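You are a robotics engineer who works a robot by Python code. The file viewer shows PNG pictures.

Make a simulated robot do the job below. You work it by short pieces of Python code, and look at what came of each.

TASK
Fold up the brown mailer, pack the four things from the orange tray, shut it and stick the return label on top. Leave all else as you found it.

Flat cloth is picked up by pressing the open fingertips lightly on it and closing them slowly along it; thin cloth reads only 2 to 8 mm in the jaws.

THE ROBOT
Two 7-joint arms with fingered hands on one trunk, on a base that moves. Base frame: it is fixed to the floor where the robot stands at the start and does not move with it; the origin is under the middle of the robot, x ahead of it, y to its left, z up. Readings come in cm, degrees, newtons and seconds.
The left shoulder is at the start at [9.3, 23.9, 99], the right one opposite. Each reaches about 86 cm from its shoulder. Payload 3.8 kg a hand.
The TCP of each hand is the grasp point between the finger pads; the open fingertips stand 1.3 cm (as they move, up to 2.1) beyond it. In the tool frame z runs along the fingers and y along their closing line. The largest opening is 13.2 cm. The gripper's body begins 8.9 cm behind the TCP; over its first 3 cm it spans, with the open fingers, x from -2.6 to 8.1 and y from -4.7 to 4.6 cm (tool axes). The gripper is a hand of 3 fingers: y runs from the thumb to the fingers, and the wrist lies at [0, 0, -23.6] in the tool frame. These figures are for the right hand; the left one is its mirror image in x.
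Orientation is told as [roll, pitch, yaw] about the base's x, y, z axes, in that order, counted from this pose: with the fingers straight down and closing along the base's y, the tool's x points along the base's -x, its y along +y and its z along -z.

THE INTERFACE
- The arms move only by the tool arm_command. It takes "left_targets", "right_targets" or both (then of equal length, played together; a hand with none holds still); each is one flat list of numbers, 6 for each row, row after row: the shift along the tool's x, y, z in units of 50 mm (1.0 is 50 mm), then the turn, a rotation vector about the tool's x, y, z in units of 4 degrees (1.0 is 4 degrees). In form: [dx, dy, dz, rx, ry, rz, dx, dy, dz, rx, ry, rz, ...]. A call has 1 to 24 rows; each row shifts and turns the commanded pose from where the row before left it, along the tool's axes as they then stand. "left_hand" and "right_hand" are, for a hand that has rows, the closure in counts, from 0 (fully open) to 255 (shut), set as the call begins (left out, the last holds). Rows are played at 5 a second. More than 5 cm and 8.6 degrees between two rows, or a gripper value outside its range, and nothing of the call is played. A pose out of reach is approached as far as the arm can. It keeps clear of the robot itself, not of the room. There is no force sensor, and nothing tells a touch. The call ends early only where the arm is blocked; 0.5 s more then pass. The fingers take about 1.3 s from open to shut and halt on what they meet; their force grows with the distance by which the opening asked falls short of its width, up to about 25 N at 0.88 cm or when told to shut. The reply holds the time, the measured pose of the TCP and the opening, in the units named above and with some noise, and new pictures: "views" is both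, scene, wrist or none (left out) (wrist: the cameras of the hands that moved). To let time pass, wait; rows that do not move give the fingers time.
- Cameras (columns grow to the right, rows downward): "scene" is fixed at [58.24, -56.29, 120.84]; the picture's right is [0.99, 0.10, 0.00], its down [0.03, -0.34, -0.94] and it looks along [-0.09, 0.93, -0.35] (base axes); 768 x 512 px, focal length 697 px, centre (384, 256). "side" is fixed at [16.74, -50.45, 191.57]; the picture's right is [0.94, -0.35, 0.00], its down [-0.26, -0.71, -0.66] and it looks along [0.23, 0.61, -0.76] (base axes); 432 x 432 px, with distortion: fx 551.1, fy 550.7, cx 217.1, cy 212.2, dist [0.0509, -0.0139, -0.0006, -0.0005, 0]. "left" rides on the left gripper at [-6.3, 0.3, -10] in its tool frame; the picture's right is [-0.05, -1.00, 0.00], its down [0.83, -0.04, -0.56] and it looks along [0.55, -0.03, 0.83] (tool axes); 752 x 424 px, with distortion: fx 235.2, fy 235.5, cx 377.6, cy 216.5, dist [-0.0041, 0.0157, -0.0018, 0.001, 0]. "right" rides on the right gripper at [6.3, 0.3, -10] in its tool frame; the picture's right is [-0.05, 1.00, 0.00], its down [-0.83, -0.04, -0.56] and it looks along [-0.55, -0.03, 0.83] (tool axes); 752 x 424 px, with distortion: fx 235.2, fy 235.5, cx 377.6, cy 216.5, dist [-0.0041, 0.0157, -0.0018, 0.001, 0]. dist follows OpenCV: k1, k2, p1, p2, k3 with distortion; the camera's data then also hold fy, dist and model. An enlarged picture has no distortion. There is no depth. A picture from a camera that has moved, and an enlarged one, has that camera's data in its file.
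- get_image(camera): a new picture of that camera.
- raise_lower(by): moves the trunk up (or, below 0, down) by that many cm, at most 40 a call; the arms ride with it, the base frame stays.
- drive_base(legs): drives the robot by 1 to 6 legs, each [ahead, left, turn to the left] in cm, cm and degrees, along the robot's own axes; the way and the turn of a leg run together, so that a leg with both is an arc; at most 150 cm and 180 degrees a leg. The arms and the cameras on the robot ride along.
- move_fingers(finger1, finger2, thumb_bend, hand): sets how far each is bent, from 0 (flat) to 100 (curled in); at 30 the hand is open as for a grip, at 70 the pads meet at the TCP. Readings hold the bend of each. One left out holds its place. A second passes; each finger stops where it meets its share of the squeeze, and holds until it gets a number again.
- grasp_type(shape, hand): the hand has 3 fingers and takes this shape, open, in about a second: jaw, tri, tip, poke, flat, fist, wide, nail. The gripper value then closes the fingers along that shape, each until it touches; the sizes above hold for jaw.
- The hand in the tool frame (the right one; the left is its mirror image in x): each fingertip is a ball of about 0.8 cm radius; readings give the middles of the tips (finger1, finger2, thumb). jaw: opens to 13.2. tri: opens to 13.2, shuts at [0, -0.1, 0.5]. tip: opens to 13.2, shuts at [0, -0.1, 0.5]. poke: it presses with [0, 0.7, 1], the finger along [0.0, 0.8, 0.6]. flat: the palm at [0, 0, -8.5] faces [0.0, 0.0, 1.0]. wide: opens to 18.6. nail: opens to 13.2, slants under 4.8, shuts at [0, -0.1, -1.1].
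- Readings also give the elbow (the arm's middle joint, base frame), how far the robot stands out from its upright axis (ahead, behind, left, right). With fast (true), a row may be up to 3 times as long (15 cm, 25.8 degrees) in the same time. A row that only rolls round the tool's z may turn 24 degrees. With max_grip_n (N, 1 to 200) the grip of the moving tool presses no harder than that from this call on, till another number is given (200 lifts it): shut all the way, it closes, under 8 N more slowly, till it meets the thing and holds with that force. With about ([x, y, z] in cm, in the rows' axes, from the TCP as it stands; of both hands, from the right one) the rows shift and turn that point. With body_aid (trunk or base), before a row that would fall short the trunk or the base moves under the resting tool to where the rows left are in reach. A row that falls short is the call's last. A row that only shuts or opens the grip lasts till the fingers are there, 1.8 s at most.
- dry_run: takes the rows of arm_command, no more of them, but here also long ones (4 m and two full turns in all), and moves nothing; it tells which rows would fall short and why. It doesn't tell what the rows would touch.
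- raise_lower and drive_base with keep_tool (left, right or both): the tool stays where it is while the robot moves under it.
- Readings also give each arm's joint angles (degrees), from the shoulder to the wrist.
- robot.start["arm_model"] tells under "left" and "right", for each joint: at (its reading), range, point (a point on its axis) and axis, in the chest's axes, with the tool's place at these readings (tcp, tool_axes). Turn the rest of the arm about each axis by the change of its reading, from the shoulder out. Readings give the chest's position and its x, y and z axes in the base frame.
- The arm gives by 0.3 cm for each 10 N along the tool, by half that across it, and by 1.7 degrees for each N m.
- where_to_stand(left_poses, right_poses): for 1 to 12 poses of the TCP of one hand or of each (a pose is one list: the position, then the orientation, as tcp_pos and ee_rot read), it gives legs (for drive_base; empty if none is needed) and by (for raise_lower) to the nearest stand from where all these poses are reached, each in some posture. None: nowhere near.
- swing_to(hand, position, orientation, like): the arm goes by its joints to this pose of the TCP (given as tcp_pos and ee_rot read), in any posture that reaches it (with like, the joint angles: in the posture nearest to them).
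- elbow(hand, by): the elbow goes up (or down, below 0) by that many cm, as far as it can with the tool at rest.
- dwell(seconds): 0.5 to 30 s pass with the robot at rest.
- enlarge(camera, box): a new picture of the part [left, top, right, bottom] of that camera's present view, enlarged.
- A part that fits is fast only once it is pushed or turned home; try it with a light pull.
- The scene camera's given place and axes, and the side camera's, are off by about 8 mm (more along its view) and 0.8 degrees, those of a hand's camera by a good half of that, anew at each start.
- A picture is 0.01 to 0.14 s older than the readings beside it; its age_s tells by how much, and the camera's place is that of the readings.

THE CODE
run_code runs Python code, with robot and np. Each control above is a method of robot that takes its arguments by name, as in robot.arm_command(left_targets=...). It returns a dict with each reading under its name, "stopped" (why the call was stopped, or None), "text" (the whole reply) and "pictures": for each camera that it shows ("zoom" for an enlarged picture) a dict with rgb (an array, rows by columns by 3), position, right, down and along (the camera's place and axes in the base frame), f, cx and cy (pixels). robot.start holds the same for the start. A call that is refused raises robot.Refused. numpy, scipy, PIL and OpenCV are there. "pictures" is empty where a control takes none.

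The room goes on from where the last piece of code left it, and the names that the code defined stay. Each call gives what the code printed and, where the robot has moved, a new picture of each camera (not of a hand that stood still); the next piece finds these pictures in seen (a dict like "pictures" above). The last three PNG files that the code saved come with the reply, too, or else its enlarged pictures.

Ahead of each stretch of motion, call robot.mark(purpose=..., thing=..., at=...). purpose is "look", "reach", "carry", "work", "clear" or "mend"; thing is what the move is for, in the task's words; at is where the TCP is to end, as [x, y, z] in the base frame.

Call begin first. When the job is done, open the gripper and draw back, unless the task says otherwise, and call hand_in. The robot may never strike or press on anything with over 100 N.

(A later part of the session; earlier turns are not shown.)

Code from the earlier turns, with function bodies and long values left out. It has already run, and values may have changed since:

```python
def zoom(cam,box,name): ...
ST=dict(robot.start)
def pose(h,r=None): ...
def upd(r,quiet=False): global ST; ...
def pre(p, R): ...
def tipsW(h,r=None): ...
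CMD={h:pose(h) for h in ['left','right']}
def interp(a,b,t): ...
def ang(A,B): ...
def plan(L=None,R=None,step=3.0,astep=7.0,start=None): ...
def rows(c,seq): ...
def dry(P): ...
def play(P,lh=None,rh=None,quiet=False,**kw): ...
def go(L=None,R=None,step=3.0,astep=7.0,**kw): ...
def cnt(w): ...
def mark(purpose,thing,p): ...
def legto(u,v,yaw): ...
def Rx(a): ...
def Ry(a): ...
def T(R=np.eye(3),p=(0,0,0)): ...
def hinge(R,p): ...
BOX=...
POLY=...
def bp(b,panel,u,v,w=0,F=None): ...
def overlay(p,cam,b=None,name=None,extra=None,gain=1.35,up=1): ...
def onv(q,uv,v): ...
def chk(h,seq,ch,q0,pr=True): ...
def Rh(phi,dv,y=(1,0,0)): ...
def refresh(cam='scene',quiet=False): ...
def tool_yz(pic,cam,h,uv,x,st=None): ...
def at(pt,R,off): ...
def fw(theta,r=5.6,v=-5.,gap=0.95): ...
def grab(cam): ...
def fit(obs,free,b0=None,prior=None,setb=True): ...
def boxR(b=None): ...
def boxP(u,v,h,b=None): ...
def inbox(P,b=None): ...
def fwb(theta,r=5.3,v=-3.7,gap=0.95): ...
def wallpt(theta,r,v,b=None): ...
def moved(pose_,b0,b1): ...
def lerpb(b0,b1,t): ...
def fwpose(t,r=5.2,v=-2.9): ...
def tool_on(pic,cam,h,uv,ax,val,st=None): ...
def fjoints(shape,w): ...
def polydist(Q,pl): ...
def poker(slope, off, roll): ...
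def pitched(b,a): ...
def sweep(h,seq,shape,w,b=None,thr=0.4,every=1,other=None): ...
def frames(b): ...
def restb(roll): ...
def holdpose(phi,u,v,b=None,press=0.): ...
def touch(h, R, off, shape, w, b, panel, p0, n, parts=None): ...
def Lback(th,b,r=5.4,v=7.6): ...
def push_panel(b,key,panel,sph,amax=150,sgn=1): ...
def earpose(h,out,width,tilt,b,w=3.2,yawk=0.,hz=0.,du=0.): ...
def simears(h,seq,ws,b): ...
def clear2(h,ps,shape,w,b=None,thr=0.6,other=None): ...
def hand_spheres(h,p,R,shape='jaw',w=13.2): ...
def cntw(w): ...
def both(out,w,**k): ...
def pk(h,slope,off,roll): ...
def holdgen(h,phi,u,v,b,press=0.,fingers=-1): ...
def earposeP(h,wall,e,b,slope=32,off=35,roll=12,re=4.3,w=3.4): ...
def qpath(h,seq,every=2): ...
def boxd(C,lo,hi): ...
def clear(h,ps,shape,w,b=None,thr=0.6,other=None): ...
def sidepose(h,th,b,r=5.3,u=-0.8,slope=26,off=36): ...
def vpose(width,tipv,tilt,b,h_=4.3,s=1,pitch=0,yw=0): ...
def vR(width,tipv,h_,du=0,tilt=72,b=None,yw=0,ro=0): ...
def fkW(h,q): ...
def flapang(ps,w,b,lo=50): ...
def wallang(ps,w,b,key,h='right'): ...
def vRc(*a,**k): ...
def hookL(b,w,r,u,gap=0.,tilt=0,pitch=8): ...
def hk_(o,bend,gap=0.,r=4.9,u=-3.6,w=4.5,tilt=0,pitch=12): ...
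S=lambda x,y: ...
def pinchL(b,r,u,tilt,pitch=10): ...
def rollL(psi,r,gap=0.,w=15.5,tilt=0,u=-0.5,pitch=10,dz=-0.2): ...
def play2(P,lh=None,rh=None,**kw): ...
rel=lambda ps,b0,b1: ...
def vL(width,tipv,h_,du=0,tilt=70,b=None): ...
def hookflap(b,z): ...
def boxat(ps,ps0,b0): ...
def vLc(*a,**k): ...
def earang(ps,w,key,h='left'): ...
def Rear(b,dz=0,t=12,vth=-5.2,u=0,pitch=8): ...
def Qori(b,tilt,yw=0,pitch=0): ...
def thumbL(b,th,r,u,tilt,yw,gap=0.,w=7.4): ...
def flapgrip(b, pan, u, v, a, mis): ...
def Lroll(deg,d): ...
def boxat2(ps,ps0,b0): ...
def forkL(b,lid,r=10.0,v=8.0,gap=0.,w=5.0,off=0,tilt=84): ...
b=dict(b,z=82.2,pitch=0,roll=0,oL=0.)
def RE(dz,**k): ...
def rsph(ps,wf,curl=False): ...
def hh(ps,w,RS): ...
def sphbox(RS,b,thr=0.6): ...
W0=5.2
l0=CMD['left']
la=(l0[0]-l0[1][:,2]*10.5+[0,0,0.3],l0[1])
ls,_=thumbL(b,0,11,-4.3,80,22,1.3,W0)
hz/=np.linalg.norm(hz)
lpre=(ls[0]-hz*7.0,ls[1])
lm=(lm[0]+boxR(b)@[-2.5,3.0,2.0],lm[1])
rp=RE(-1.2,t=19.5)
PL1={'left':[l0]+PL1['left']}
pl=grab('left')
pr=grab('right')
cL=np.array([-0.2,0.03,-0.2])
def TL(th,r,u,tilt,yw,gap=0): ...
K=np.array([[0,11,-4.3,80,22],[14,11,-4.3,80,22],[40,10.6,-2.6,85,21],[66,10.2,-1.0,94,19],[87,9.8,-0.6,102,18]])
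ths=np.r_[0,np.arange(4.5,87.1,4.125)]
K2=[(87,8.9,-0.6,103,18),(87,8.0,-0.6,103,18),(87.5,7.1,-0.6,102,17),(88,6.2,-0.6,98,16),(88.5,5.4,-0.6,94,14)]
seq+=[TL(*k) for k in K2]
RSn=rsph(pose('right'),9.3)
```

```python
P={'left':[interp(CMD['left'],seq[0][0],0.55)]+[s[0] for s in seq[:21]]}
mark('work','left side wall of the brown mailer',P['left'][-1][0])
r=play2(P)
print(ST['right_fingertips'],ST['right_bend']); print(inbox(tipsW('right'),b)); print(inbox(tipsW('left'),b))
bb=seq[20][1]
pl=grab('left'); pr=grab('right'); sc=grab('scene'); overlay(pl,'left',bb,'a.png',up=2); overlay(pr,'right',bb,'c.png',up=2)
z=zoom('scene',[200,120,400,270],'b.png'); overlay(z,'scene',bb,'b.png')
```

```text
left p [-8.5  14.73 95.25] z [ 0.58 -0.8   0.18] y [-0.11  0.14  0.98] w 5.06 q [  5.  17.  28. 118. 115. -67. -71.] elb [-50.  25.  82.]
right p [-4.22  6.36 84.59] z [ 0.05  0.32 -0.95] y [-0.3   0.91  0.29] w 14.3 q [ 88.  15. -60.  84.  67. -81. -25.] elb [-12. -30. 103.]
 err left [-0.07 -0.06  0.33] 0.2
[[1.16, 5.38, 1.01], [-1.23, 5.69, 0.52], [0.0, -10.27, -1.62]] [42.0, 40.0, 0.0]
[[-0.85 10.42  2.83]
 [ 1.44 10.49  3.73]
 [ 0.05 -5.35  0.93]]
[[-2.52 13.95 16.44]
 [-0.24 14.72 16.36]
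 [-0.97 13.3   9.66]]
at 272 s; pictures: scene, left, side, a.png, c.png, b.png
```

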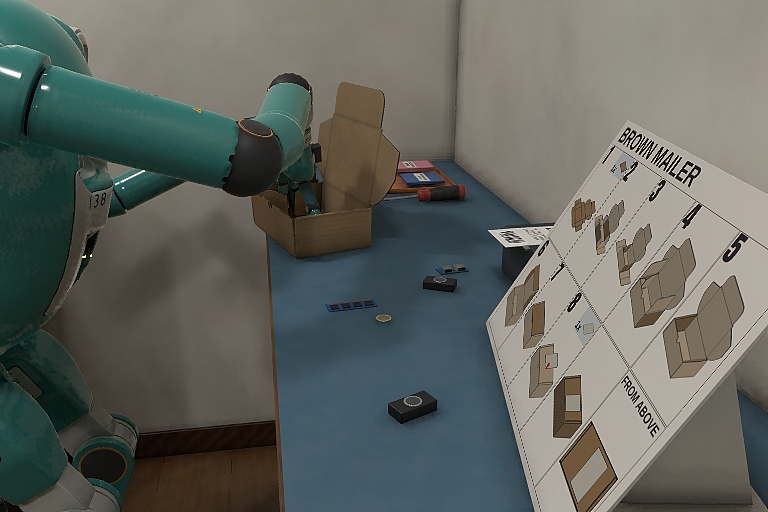

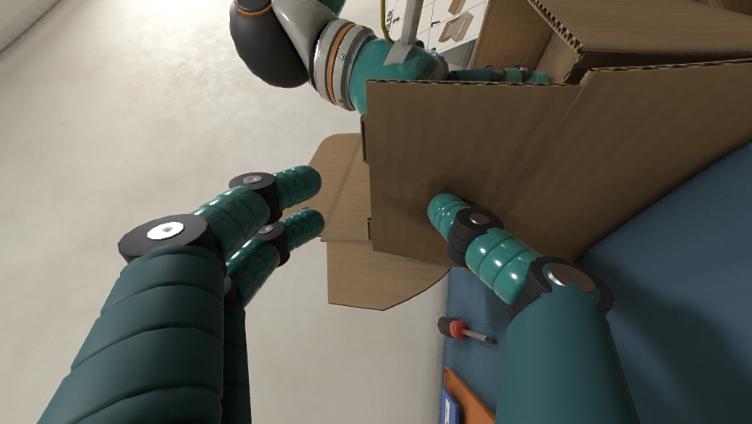

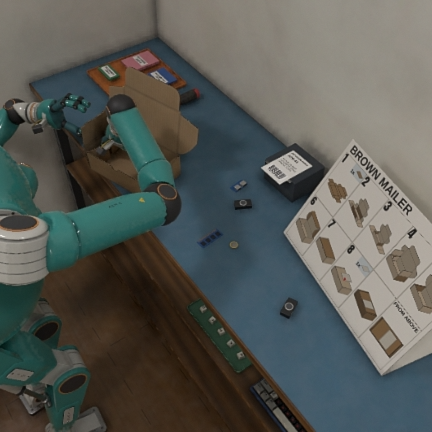

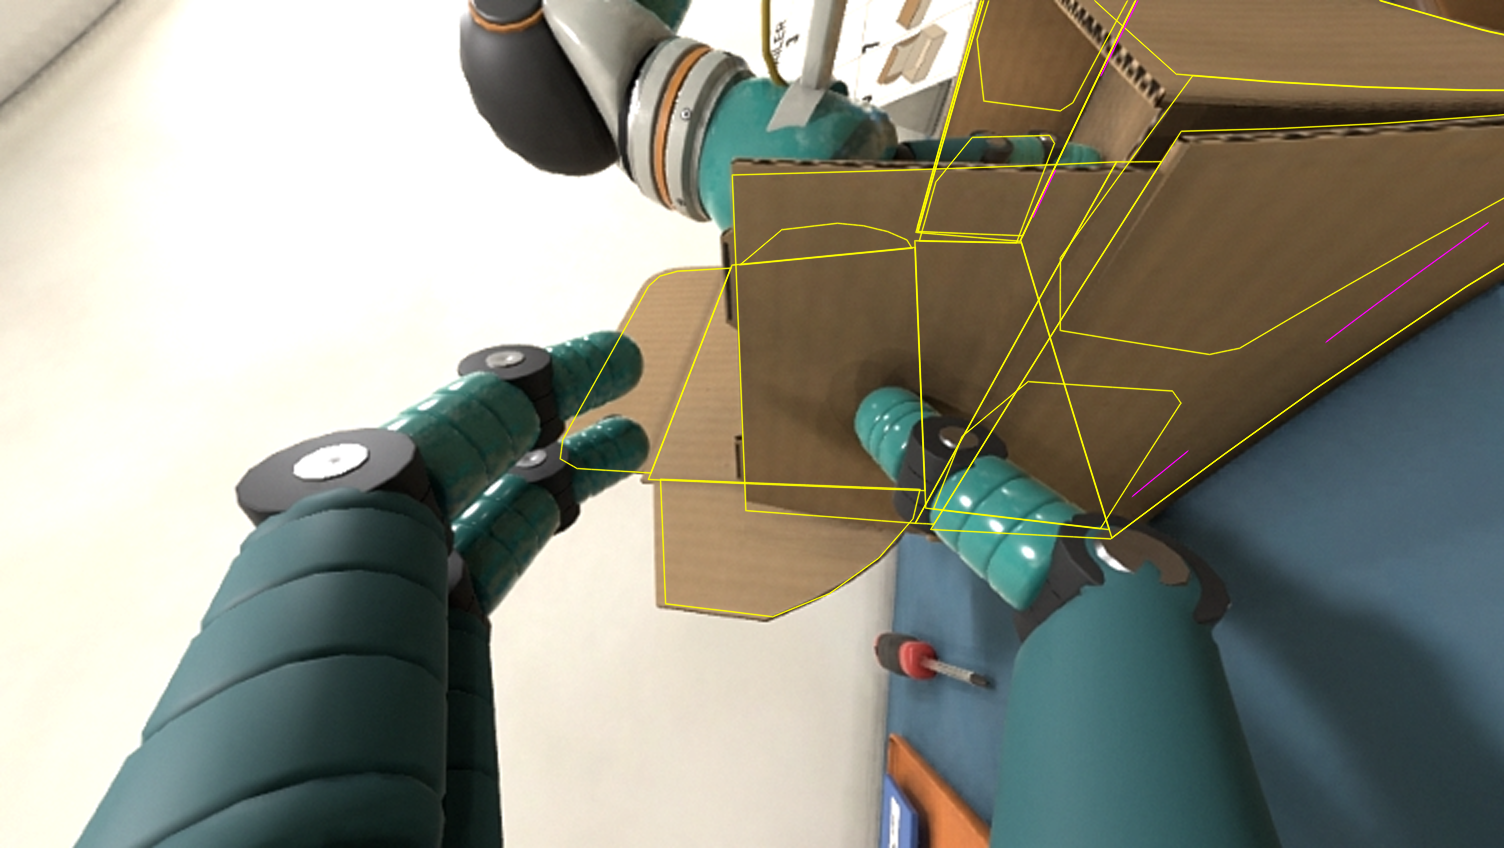

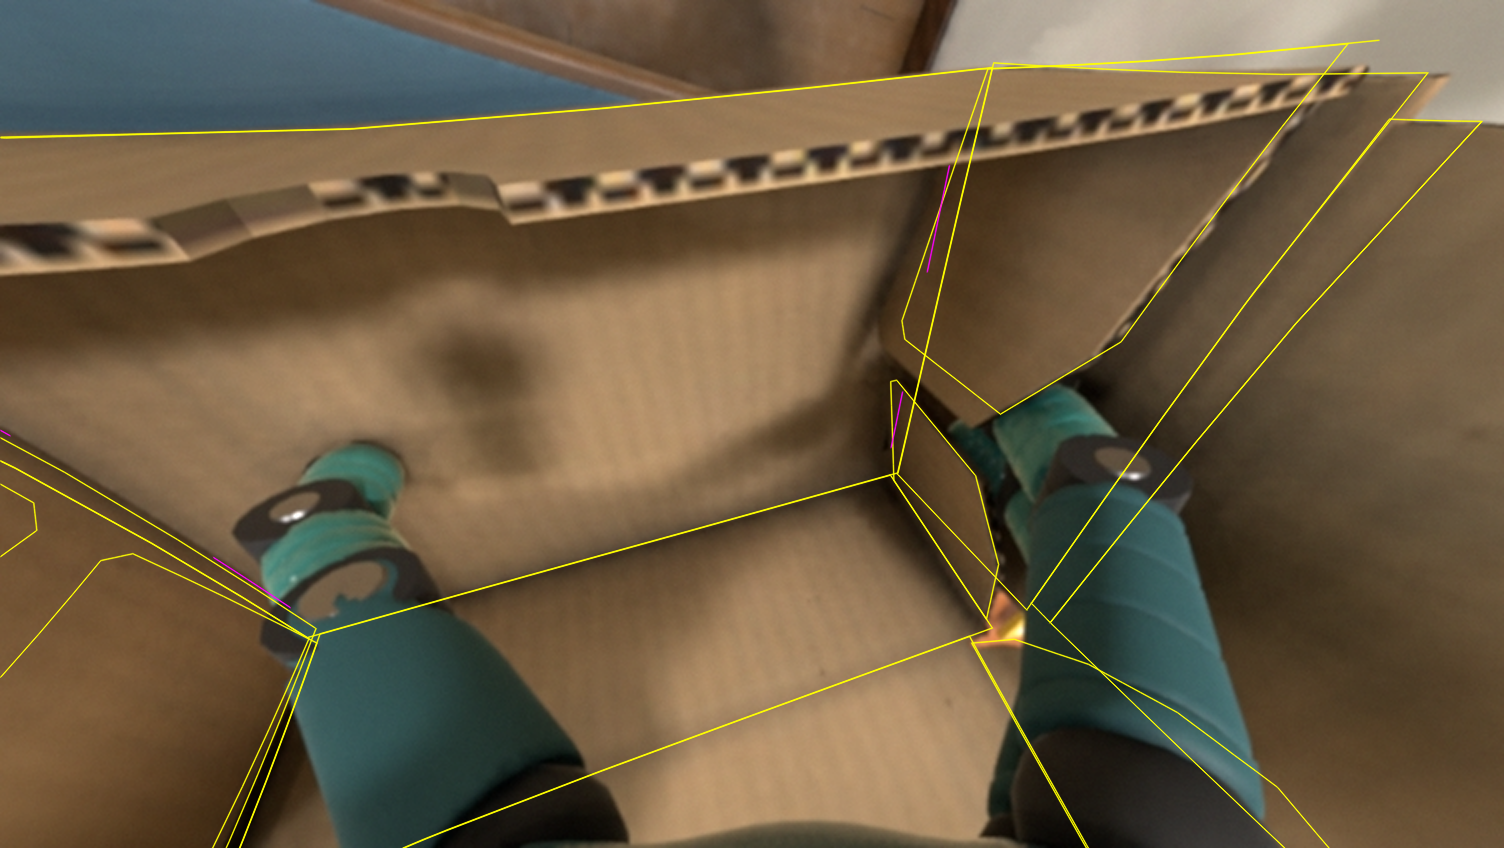

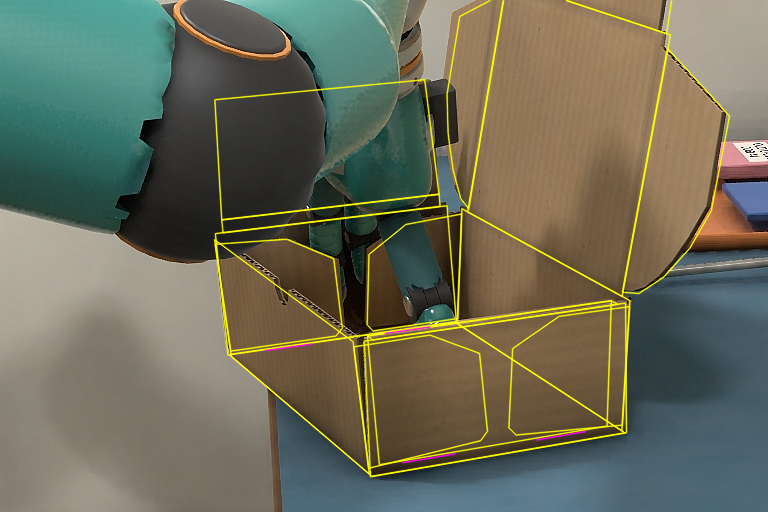

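```python
ts=[22,24.5,27,30,34,38,42,46,49,52]
Rs=[RE(np.interp(t,[19.5,52],[-1.2,-1.1]),t=t,vth=np.interp(t,[19.5,52],[-5.2,-5.65])) for t in ts]
qpath('right',Rs,1)
def Ract(t): return Rear(b,0,t=t,vth=np.interp(t,[17,50],[-5.3,-5.7]))
for t in (25,35,45,50):
    RS=rsph(Ract(t),9.8); print(t,sphbox(RS,dict(b,oL=87,eFL=90,eBL=90),1.0),inbox(RS[0],b)[:,1].max().round(1))
RSc=rsph(Ract(50),0,True); RS7=rsph(Ract(50),0)
print('curl',sphbox(RSc,dict(b,oL=87,eFL=90,eBL=90),1.0),(inbox(RSc[0],b)[:,1]+RSc[1]).max().round(1),(inbox(RS7[0],b)[:,1]+RS7[1]).max().round(1))
def rollpose(psi,r,tilt,yw,w,u=-0.4,pitch=0,oL=90,gap=0):
    bb=dict(b,oL=oL,bL=psi/2,iL=psi/2,eFL=90,eBL=90); J=fjoints('wide',w)
    return at(bp(bb,'iL',u,18.25+r,-(0.94+gap)),Qori(b,tilt,yw,pitch),[0,J[3,0],J[3,1]]),bb
for psi,r_,tilt,yw,pi in [(0,4.7,92,12,0),(15,4.7,82,10,0),(30,4.7,72,8,1),(45,4.7,61,6,2),(60,4.7,51,5,3),(75,4.7,41,4,4),(90,4.7,31,3,5),(105,4.7,21,2,6),(120,4.7,12,1,7),(135,4.7,5,0,8),(150,4.5,0,0,8)]:
    ps,bb=rollpose(psi,r_,tilt,yw,W0,pitch=pi); C,rr,N=hand_spheres('left',*ps,'wide',W0); Q=inbox(C,b)
    print(psi,'th',Q[N.index('th_tip')],'f',Q[N.index('f1_tip')],clear('left',ps,'wide',W0,bb,0.5),hh(ps,W0,RSc),hh(ps,W0,RS7)[0],sphbox(RSc,bb,1.5).get('iL'))
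```

```text
right q min [ 70.  17. -58.  85.  68. -78. -44.] max [ 85.  26. -43.  92.  85. -65. -28.] err 0.0 elbow z min 96.0 v ext 39.0
25 {'base': ('th_tip', -0.26), 'eBL': ('f2_tip', -0.2), 'eFL': ('f1_tip', -0.31), 'oL': ('f1_tip', 0.2), 'bL': ('f1_d', 0.53), 'iL': ('f1_d', 0.65)} 10.0
35 {'base': ('th_tip', -0.2)} 8.8
45 {'base': ('th_tip', -0.14)} 7.2
50 {'base': ('th_tip', -0.11)} 6.3
curl {'base': ('th_tip', -0.11)} 2.4 4.1
0 th [-0.35 11.56  5.3 ] f [-1.57 11.54 12.1 ] {'eFL': ('th_tip', 0.25), 'oL': ('th_tip', -0.23), 'iL': ('f1_tip', -0.25)} (8.3, 'f1_tip', 'f1_m') 6.9 None
15 th [-0.56 11.38  5.44] f [-1.58 10.24 12.18] {'eFL': ('th_tip', 0.04), 'oL': ('th_tip', -0.41), 'bL': ('th_tip', 0.42), 'iL': ('f1_tip', -0.2)} (7.0, 'f1_tip', 'f1_m') 5.6 None
30 th [-0.69 11.21  5.45] f [-1.59  8.95 11.91] {'eFL': ('th_tip', -0.15), 'oL': ('th_tip', -0.58), 'bL': ('th_tip', 0.36), 'iL': ('f1_tip', -0.16)} (5.7, 'f1_tip', 'f1_m') 4.3 None
45 th [-0.74 11.2   5.39] f [-1.59  7.76 11.31] {'eFL': ('th_tip', -0.19), 'oL': ('th_tip', -0.59), 'bL': ('th_tip', 0.42), 'iL': ('f1_tip', -0.13)} (4.6, 'f1_tip', 'f1_m') 3.0 None
60 th [-0.77 11.16  5.19] f [-1.59  6.75 10.43] {'eFL': ('th_tip', -0.27), 'oL': ('th_tip', -0.63), 'iL': ('f1_tip', -0.11)} (3.8, 'f1_tip', 'f1_m') 1.9 None
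75 th [-0.76 11.25  4.92] f [-1.59  5.99  9.32] {'eFL': ('th_tip', -0.19), 'oL': ('th_tip', -0.54), 'iL': ('f1_tip', -0.1)} (3.0, 'f1_d', 'f1_m') 1.2 None
90 th [-0.71 11.48  4.63] f [-1.59  5.54  8.05] {'eFL': ('th_tip', 0.04), 'oL': ('th_tip', -0.31), 'iL': ('f1_tip', -0.09)} (2.7, 'f1_d', 'f1_m') 0.5 None
105 th [-0.62 11.86  4.38] f [-1.59  5.42  6.7 ] {'eFL': ('th_tip', 0.43), 'oL': ('th_tip', 0.07), 'iL': ('f1_tip', -0.09)} (2.2, 'f1_m', 'f1_m') 0.3 None
120 th [-0.52 12.35  4.1 ] f [-1.59  5.65  5.37] {'iL': ('f1_tip', -0.1)} (2.0, 'f1_m', 'f1_m') 0.1 None
135 th [-0.4  12.99  3.72] f [-1.59  6.2   4.14] {'iL': ('f1_tip', -0.11)} (2.4, 'f1_m', 'f1_d') 0.3 None
150 th [-0.4  13.91  3.45] f [-1.59  7.11  3.29] {'iL': ('f1_tip', -0.08)} (2.9, 'f1_m', 'f1_d') 0.7 None
at 272 s; pictures: none, as the robot has not moved
```

```python
l20=CMD['left']
Ls=[l20,interp(l20,seq[21][0],0.3),interp(l20,seq[21][0],0.65)]+[s[0] for s in seq[21:]]
Ls+=[Ls[-1]]*(len(Rs)-len(Ls)); print(len(Ls),len(Rs))
mark('work','left side wall of the brown mailer',Ls[-1][0])
r=play2({'left':Ls,'right':Rs})
print(ST['right_fingertips'],ST['right_bend']); print(inbox(tipsW('right'),b)); print(inbox(tipsW('left'),b))
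bb=dict(seq[-1][1],eFL=88,eBL=88)
pl=grab('left'); pr=grab('right'); overlay(pl,'left',bb,'a.png',up=2); overlay(pr,'right',bb,'c.png',up=2)
z=zoom('scene',[200,120,400,270],'b.png'); overlay(z,'scene',bb,'b.png')
```

```text
10 10
left p [-7.65 13.43 91.06] z [ 0.53 -0.85  0.06] y [-0.04  0.05  1.  ] w 5.15 q [  7.  20.  25. 113. 112. -70. -73.] elb [-48.  26.  83.]
right p [-3.09  3.35 90.08] z [-0.09  0.76 -0.64] y [-0.2   0.62  0.76] w 12.76 q [ 72.  26. -43.  93.  83. -66. -41.] elb [-15. -40.  97.]
 err left [ 0.1  -0.1   0.33] 0.6
 err right [-0.06 -0.18  0.99] 2.5
[[1.23, 4.0, 1.1], [-1.21, 4.29, 0.49], [0.05, -10.03, -1.46]] [49.0, 49.0, 0.0]
[[-0.71  5.29 10.1 ]
 [ 1.61  4.75 10.95]
 [ 0.07 -5.86  1.17]]
[[-2.06 12.16 12.23]
 [ 0.27 12.77 12.17]
 [-0.71 12.17  5.38]]
at 274 s; pictures: scene, right, left, side, a.png, c.png, b.png
```

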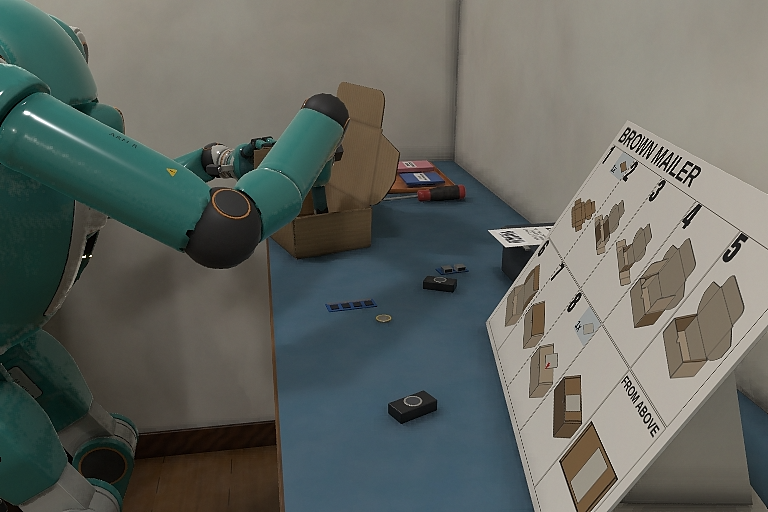

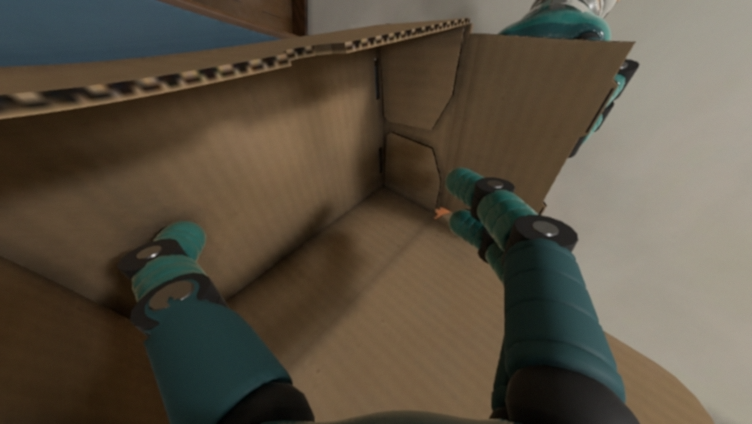

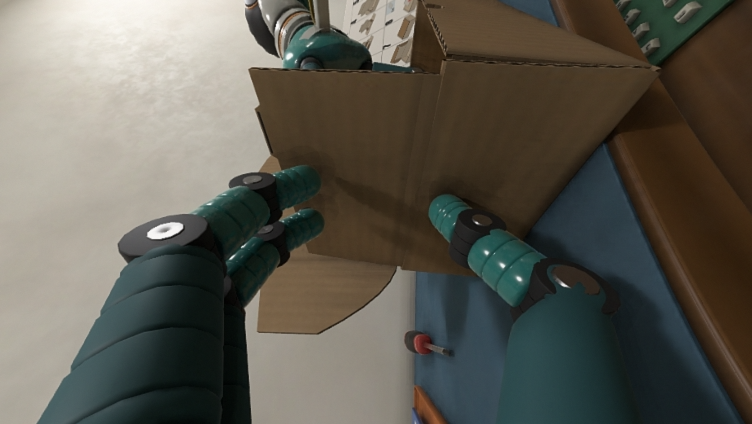

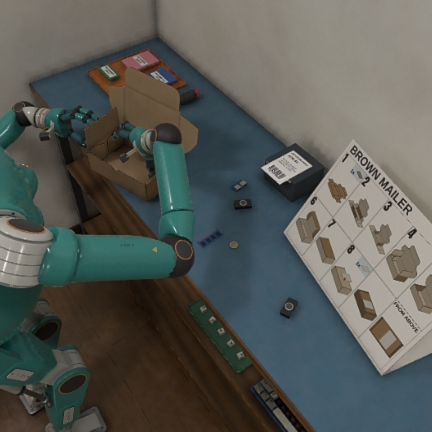

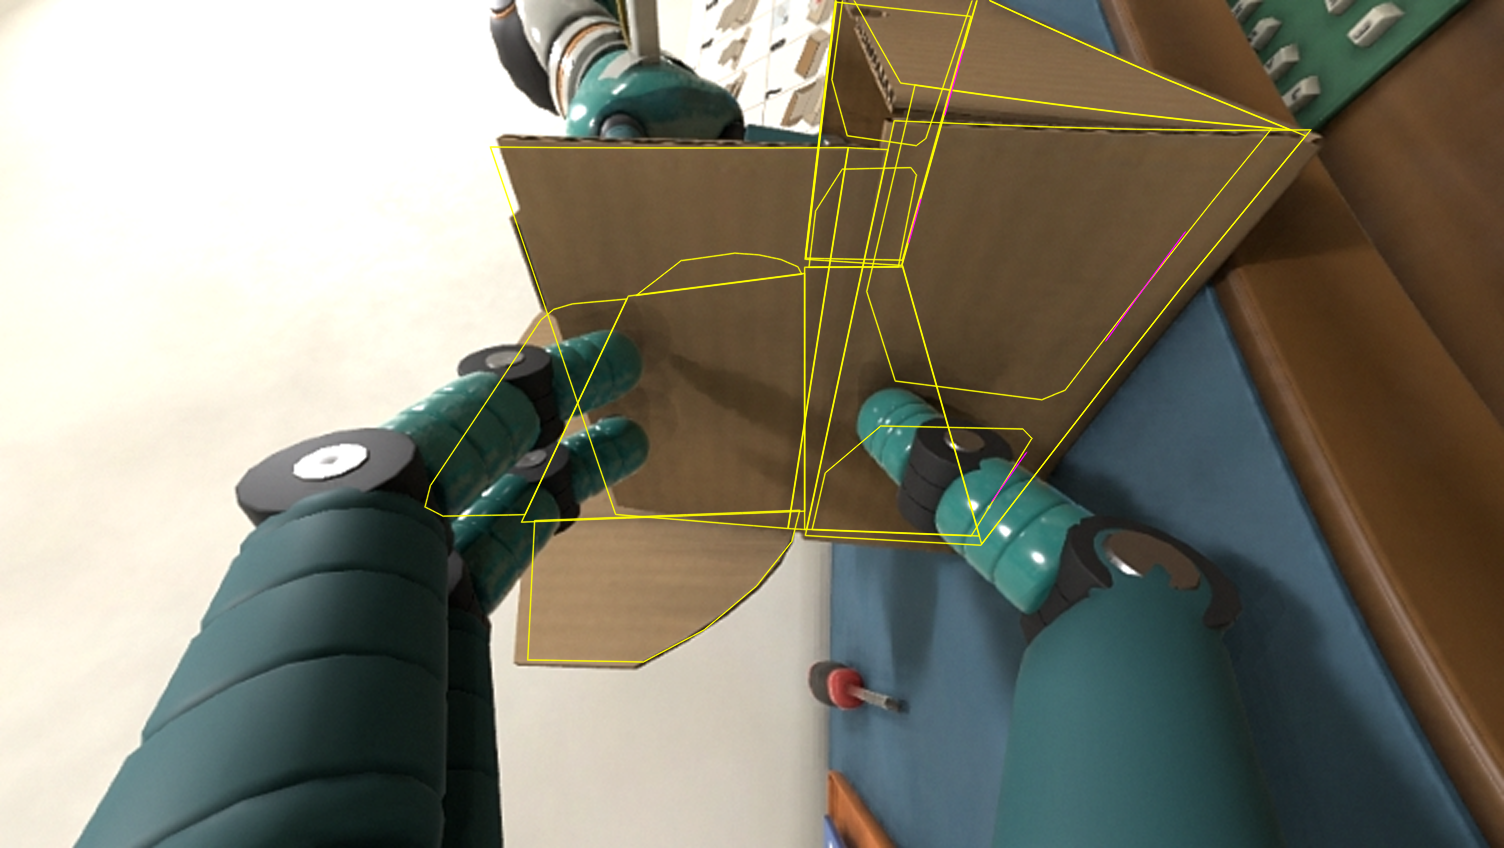

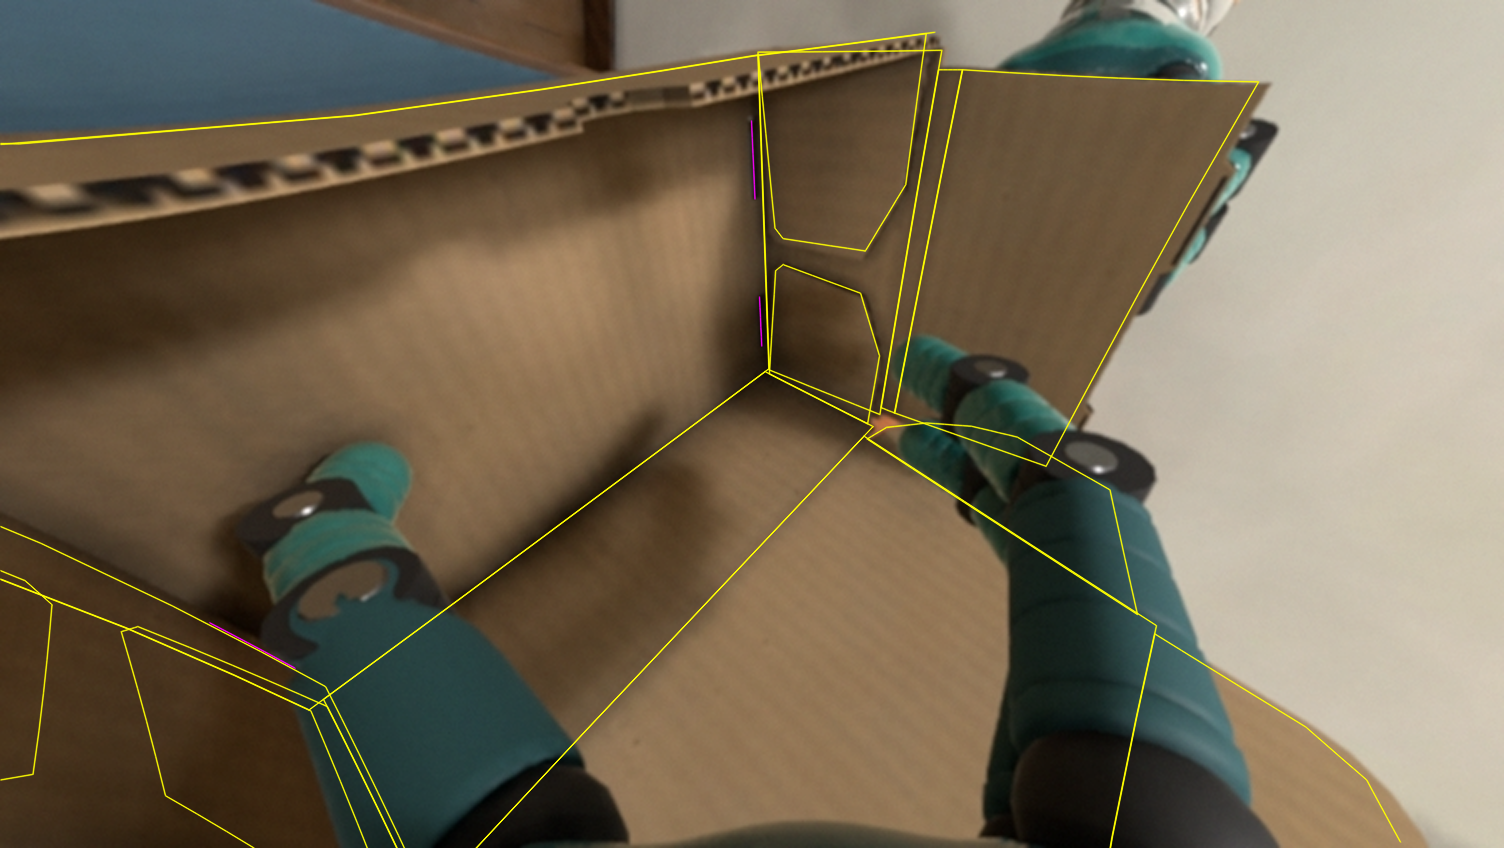

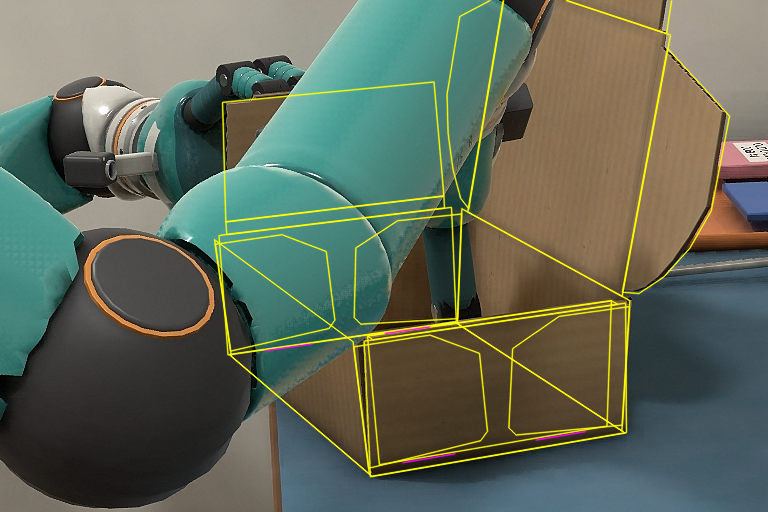

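```python
mark('clear','left inner wall of the brown mailer',CMD['right'][0])
r=upd(robot.move_fingers(finger1=95,finger2=95,hand='right'))
print(ST['right_fingertips'],ST['right_bend']); print(inbox(tipsW('right'),b))
pr=grab('right'); overlay(pr,'right',bb,'c.png',up=2)
zoom('side',[60,100,170,210],'b.png')
```

```text
left p [-7.67 13.45 91.06] z [ 0.53 -0.85  0.06] y [-0.04  0.05  1.  ] w 5.12 q [  7.  20.  25. 113. 112. -70. -73.] elb [-48.  26.  83.]
right p [-3.09  3.35 90.09] z [-0.09  0.76 -0.64] y [-0.2   0.61  0.76] w 7.61 q [ 72.  26. -43.  93.  83. -66. -41.] elb [-15. -40.  97.]
[[1.19, -0.97, -0.56], [-1.23, -0.53, -0.97], [0.05, -10.03, -1.46]] [80.0, 79.0, 0.0]
[[-0.92  0.82  7.39]
 [ 1.41  0.52  8.22]
 [ 0.08 -5.84  1.16]]
at 275 s; pictures: scene, right, side, c.png, b.png
```

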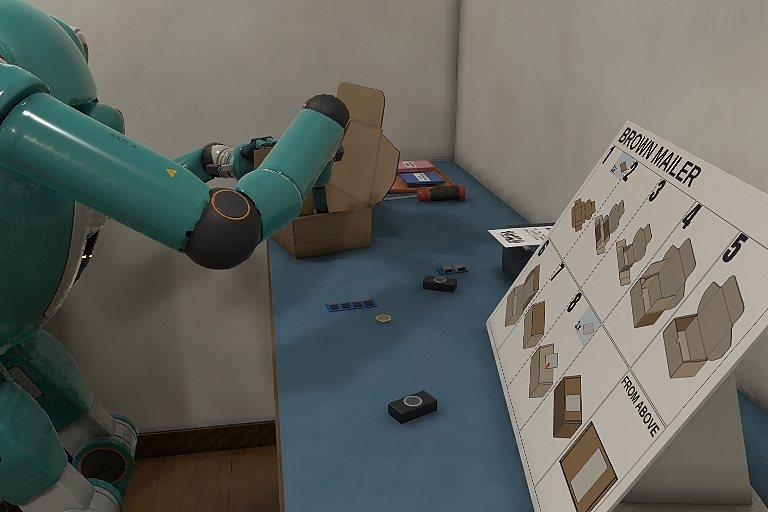

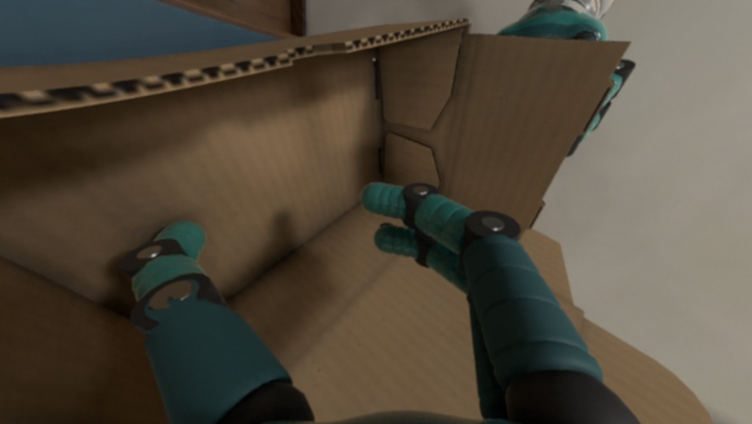

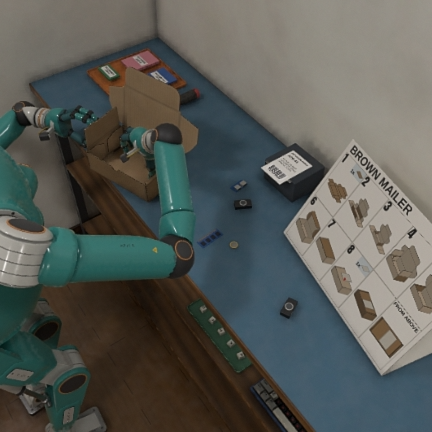

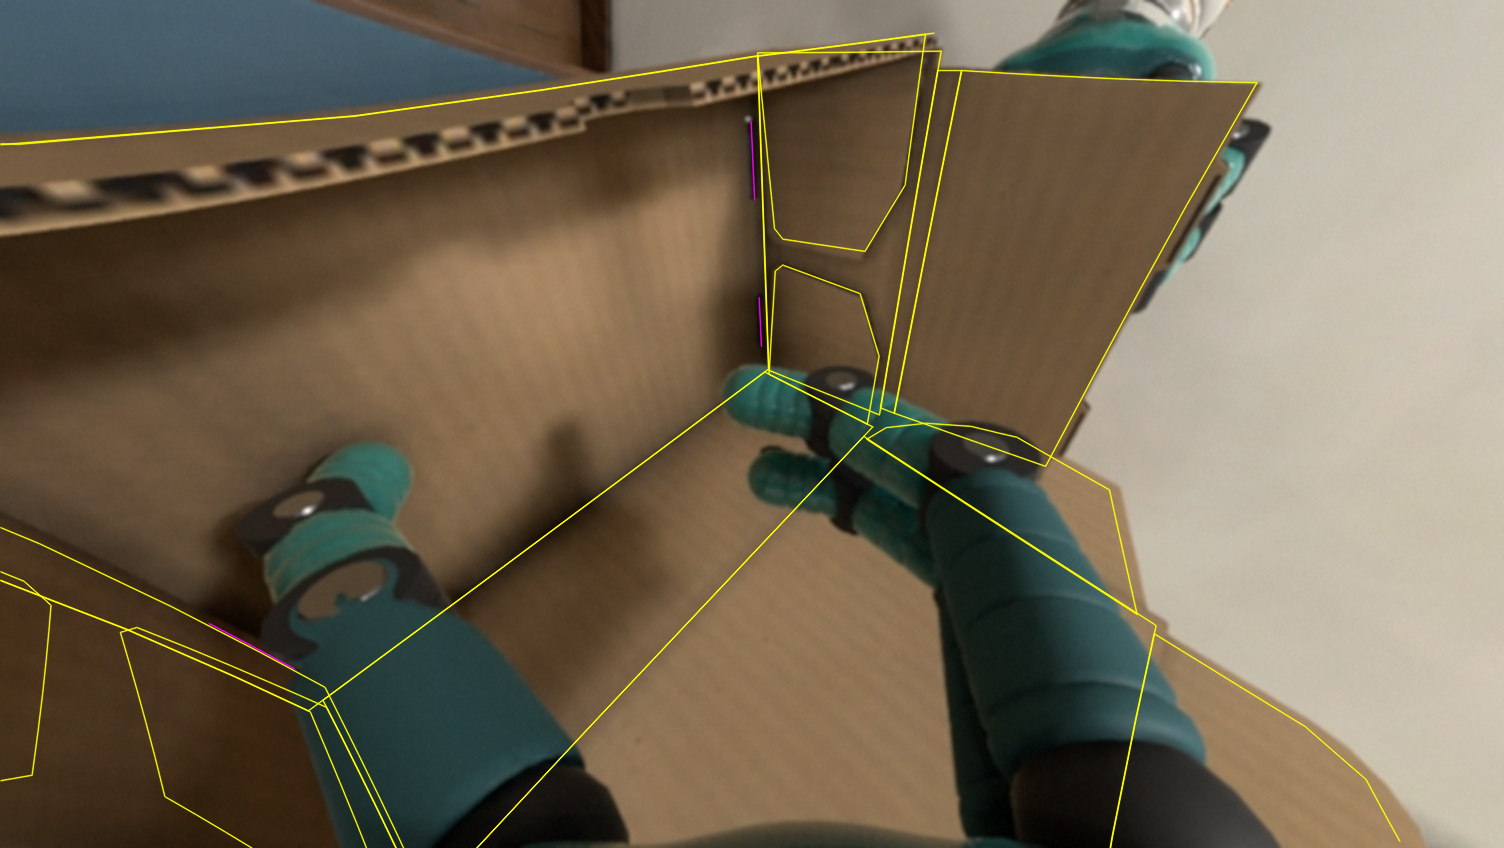

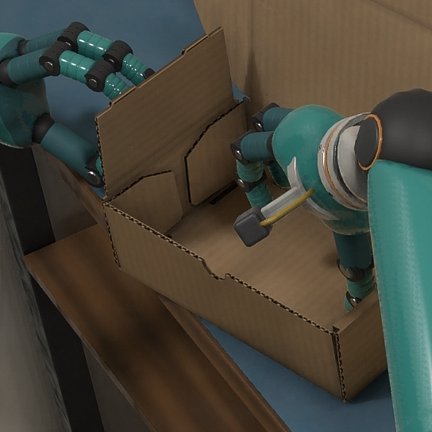

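```python
def LT(vth,hth,tilt,yw,pitch,w=W0,u=-0.4):
    J=fjoints('wide',w); p,R=at(boxP(u,vth,hth,b),Qori(b,tilt,yw,pitch),[0,-J[3,0],J[3,1]]); return p+cL2,R
cL2=np.array([-0.1,0.05,-0.3])
K=np.array([[94,12.0,5.4,14,0],[80,12.05,5.4,10,0],[60,12.1,5.4,6,2],[40,12.1,5.3,3,5],[28,12.1,4.8,2,6],[17,12.1,4.2,1,7]])[::-1]
tl=np.linspace(94,17,17)[1:]
Ls=[LT(np.interp(t,K[:,0],K[:,1]),np.interp(t,K[:,0],K[:,2]),t,np.interp(t,K[:,0],K[:,3]),np.interp(t,K[:,0],K[:,4])) for t in tl]
def psiof(ps,w,oL=90):
    C,r_,N=hand_spheres('left',ps[0],ps[1],'wide',w); m=np.array([n[0]=='f' for n in N])
    for psi in np.arange(184,-5,-1.):
        F=frames(dict(b,oL=oL,bL=psi/2,iL=psi/2))['iL']; Q=(C[m]-F[:3,3])@F[:3,:3]; d=polydist(Q,POLY['iL'])-r_[m]-0.14
        if d.min()<0: i=np.argmin(d); return psi,round(Q[i,1]-18.25,1),np.array(N)[m][i]
RSc=rsph(pose('right'),0,True)
for t,x in zip(tl,Ls):
    q=(x[0]-cL2,x[1]); ps_=psiof(q,W0); print(round(t),ps_,hh(q,W0,RSc)[0],{k:v for k,v in clear('left',q,'wide',W0,dict(b,oL=90,bL=ps_[0]/2,iL=ps_[0]/2,eFL=90,eBL=90),1.0).items() if k not in('iL','eFL','eBL')})
qpath('left',Ls)
rp=RE(-0.95,t=52,vth=-5.65)
mark('work','left inner wall of the brown mailer',Ls[-1][0])
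r=play2({'left':Ls,'right':[rp]*len(Ls)})
print(ST['right_bend'],inbox(tipsW('right'),b)); print(inbox(tipsW('left'),b))
bb=dict(b,oL=89,bL=55,iL=55,eFL=88,eBL=88)
pl=grab('left'); pr=grab('right'); overlay(pl,'left',bb,'a.png',up=2); overlay(pr,'right',bb,'c.png',up=2)
z=zoom('side',[60,100,170,210],'b.png')
```

```text
89 (np.float64(3.0), np.float64(4.7), np.str_('f1_tip')) 8.8 {'oL': ('th_tip', 0.23), 'bL': ('th_tip', 0.81)}
84 (np.float64(8.0), np.float64(4.7), np.str_('f1_tip')) 8.3 {'oL': ('th_tip', 0.24), 'bL': ('th_tip', 0.82)}
80 (np.float64(14.0), np.float64(4.6), np.str_('f1_tip')) 7.8 {'oL': ('th_tip', 0.26), 'bL': ('th_tip', 0.83)}
75 (np.float64(21.0), np.float64(4.5), np.str_('f1_tip')) 7.2 {'oL': ('th_tip', 0.27), 'bL': ('th_tip', 0.84)}
70 (np.float64(27.0), np.float64(4.4), np.str_('f1_tip')) 6.7 {'oL': ('th_tip', 0.29), 'bL': ('th_tip', 0.85)}
65 (np.float64(34.0), np.float64(4.3), np.str_('f1_tip')) 6.2 {'oL': ('th_tip', 0.3), 'bL': ('th_tip', 0.85)}
60 (np.float64(41.0), np.float64(4.3), np.str_('f1_tip')) 5.8 {'oL': ('th_tip', 0.31), 'bL': ('th_tip', 0.86)}
56 (np.float64(48.0), np.float64(4.2), np.str_('f1_tip')) 5.4 {'oL': ('th_tip', 0.31), 'bL': ('th_tip', 0.88)}
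51 (np.float64(55.0), np.float64(4.2), np.str_('f1_tip')) 5.0 {'oL': ('th_tip', 0.31), 'bL': ('th_tip', 0.9)}
46 (np.float64(63.0), np.float64(4.2), np.str_('f1_tip')) 4.7 {'oL': ('th_tip', 0.31), 'bL': ('th_tip', 0.92)}
41 (np.float64(70.0), np.float64(4.2), np.str_('f1_tip')) 4.2 {'oL': ('th_tip', 0.31), 'bL': ('th_tip', 0.93)}
36 (np.float64(79.0), np.float64(4.2), np.str_('f1_tip')) 3.8 {'oL': ('th_tip', 0.31)}
31 (np.float64(88.0), np.float64(4.2), np.str_('f1_tip')) 3.5 {'oL': ('th_tip', 0.31)}
27 (np.float64(97.0), np.float64(4.3), np.str_('f1_tip')) 3.4 {'oL': ('th_tip', 0.31)}
22 (np.float64(106.0), np.float64(4.5), np.str_('f1_tip')) 2.8 {'oL': ('th_tip', 0.31)}
17 (np.float64(115.0), np.float64(4.7), np.str_('f1_tip')) 2.4 {'oL': ('th_tip', 0.31)}
left q min [   7.   23.  -15.  114.   67. -102.  -69.] max [ 45.  54.  24. 129. 109. -70. -13.] err 0.0 elbow z min 84.0 v ext 38.0
left p [-6.09  9.89 87.91] z [ 0.22 -0.23 -0.95] y [ 0.31 -0.9   0.29] w 5.12 q [ 47.  57. -18. 128.  69. -98. -11.] elb [-27.  37.  98.]
right p [-3.06  3.36 90.11] z [-0.09  0.76 -0.64] y [-0.2   0.61  0.76] w 6.73 q [ 72.  26. -43.  93.  84. -66. -41.] elb [-15. -39.  97.]
 err left [ 0.06 -0.2   0.29] 0.4
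 err right [-0.02 -0.18  0.87] 2.3
[95.0, 95.0, 0.0] [[-1.31 -2.19  8.43]
 [ 1.07 -2.46  8.7 ]
 [ 0.1  -5.85  1.18]]
[[-1.55  5.52  6.02]
 [ 0.79  5.68  6.39]
 [-0.49 12.13  4.35]]
at 279 s; pictures: scene, right, left, side, a.png, c.png, b.png
```

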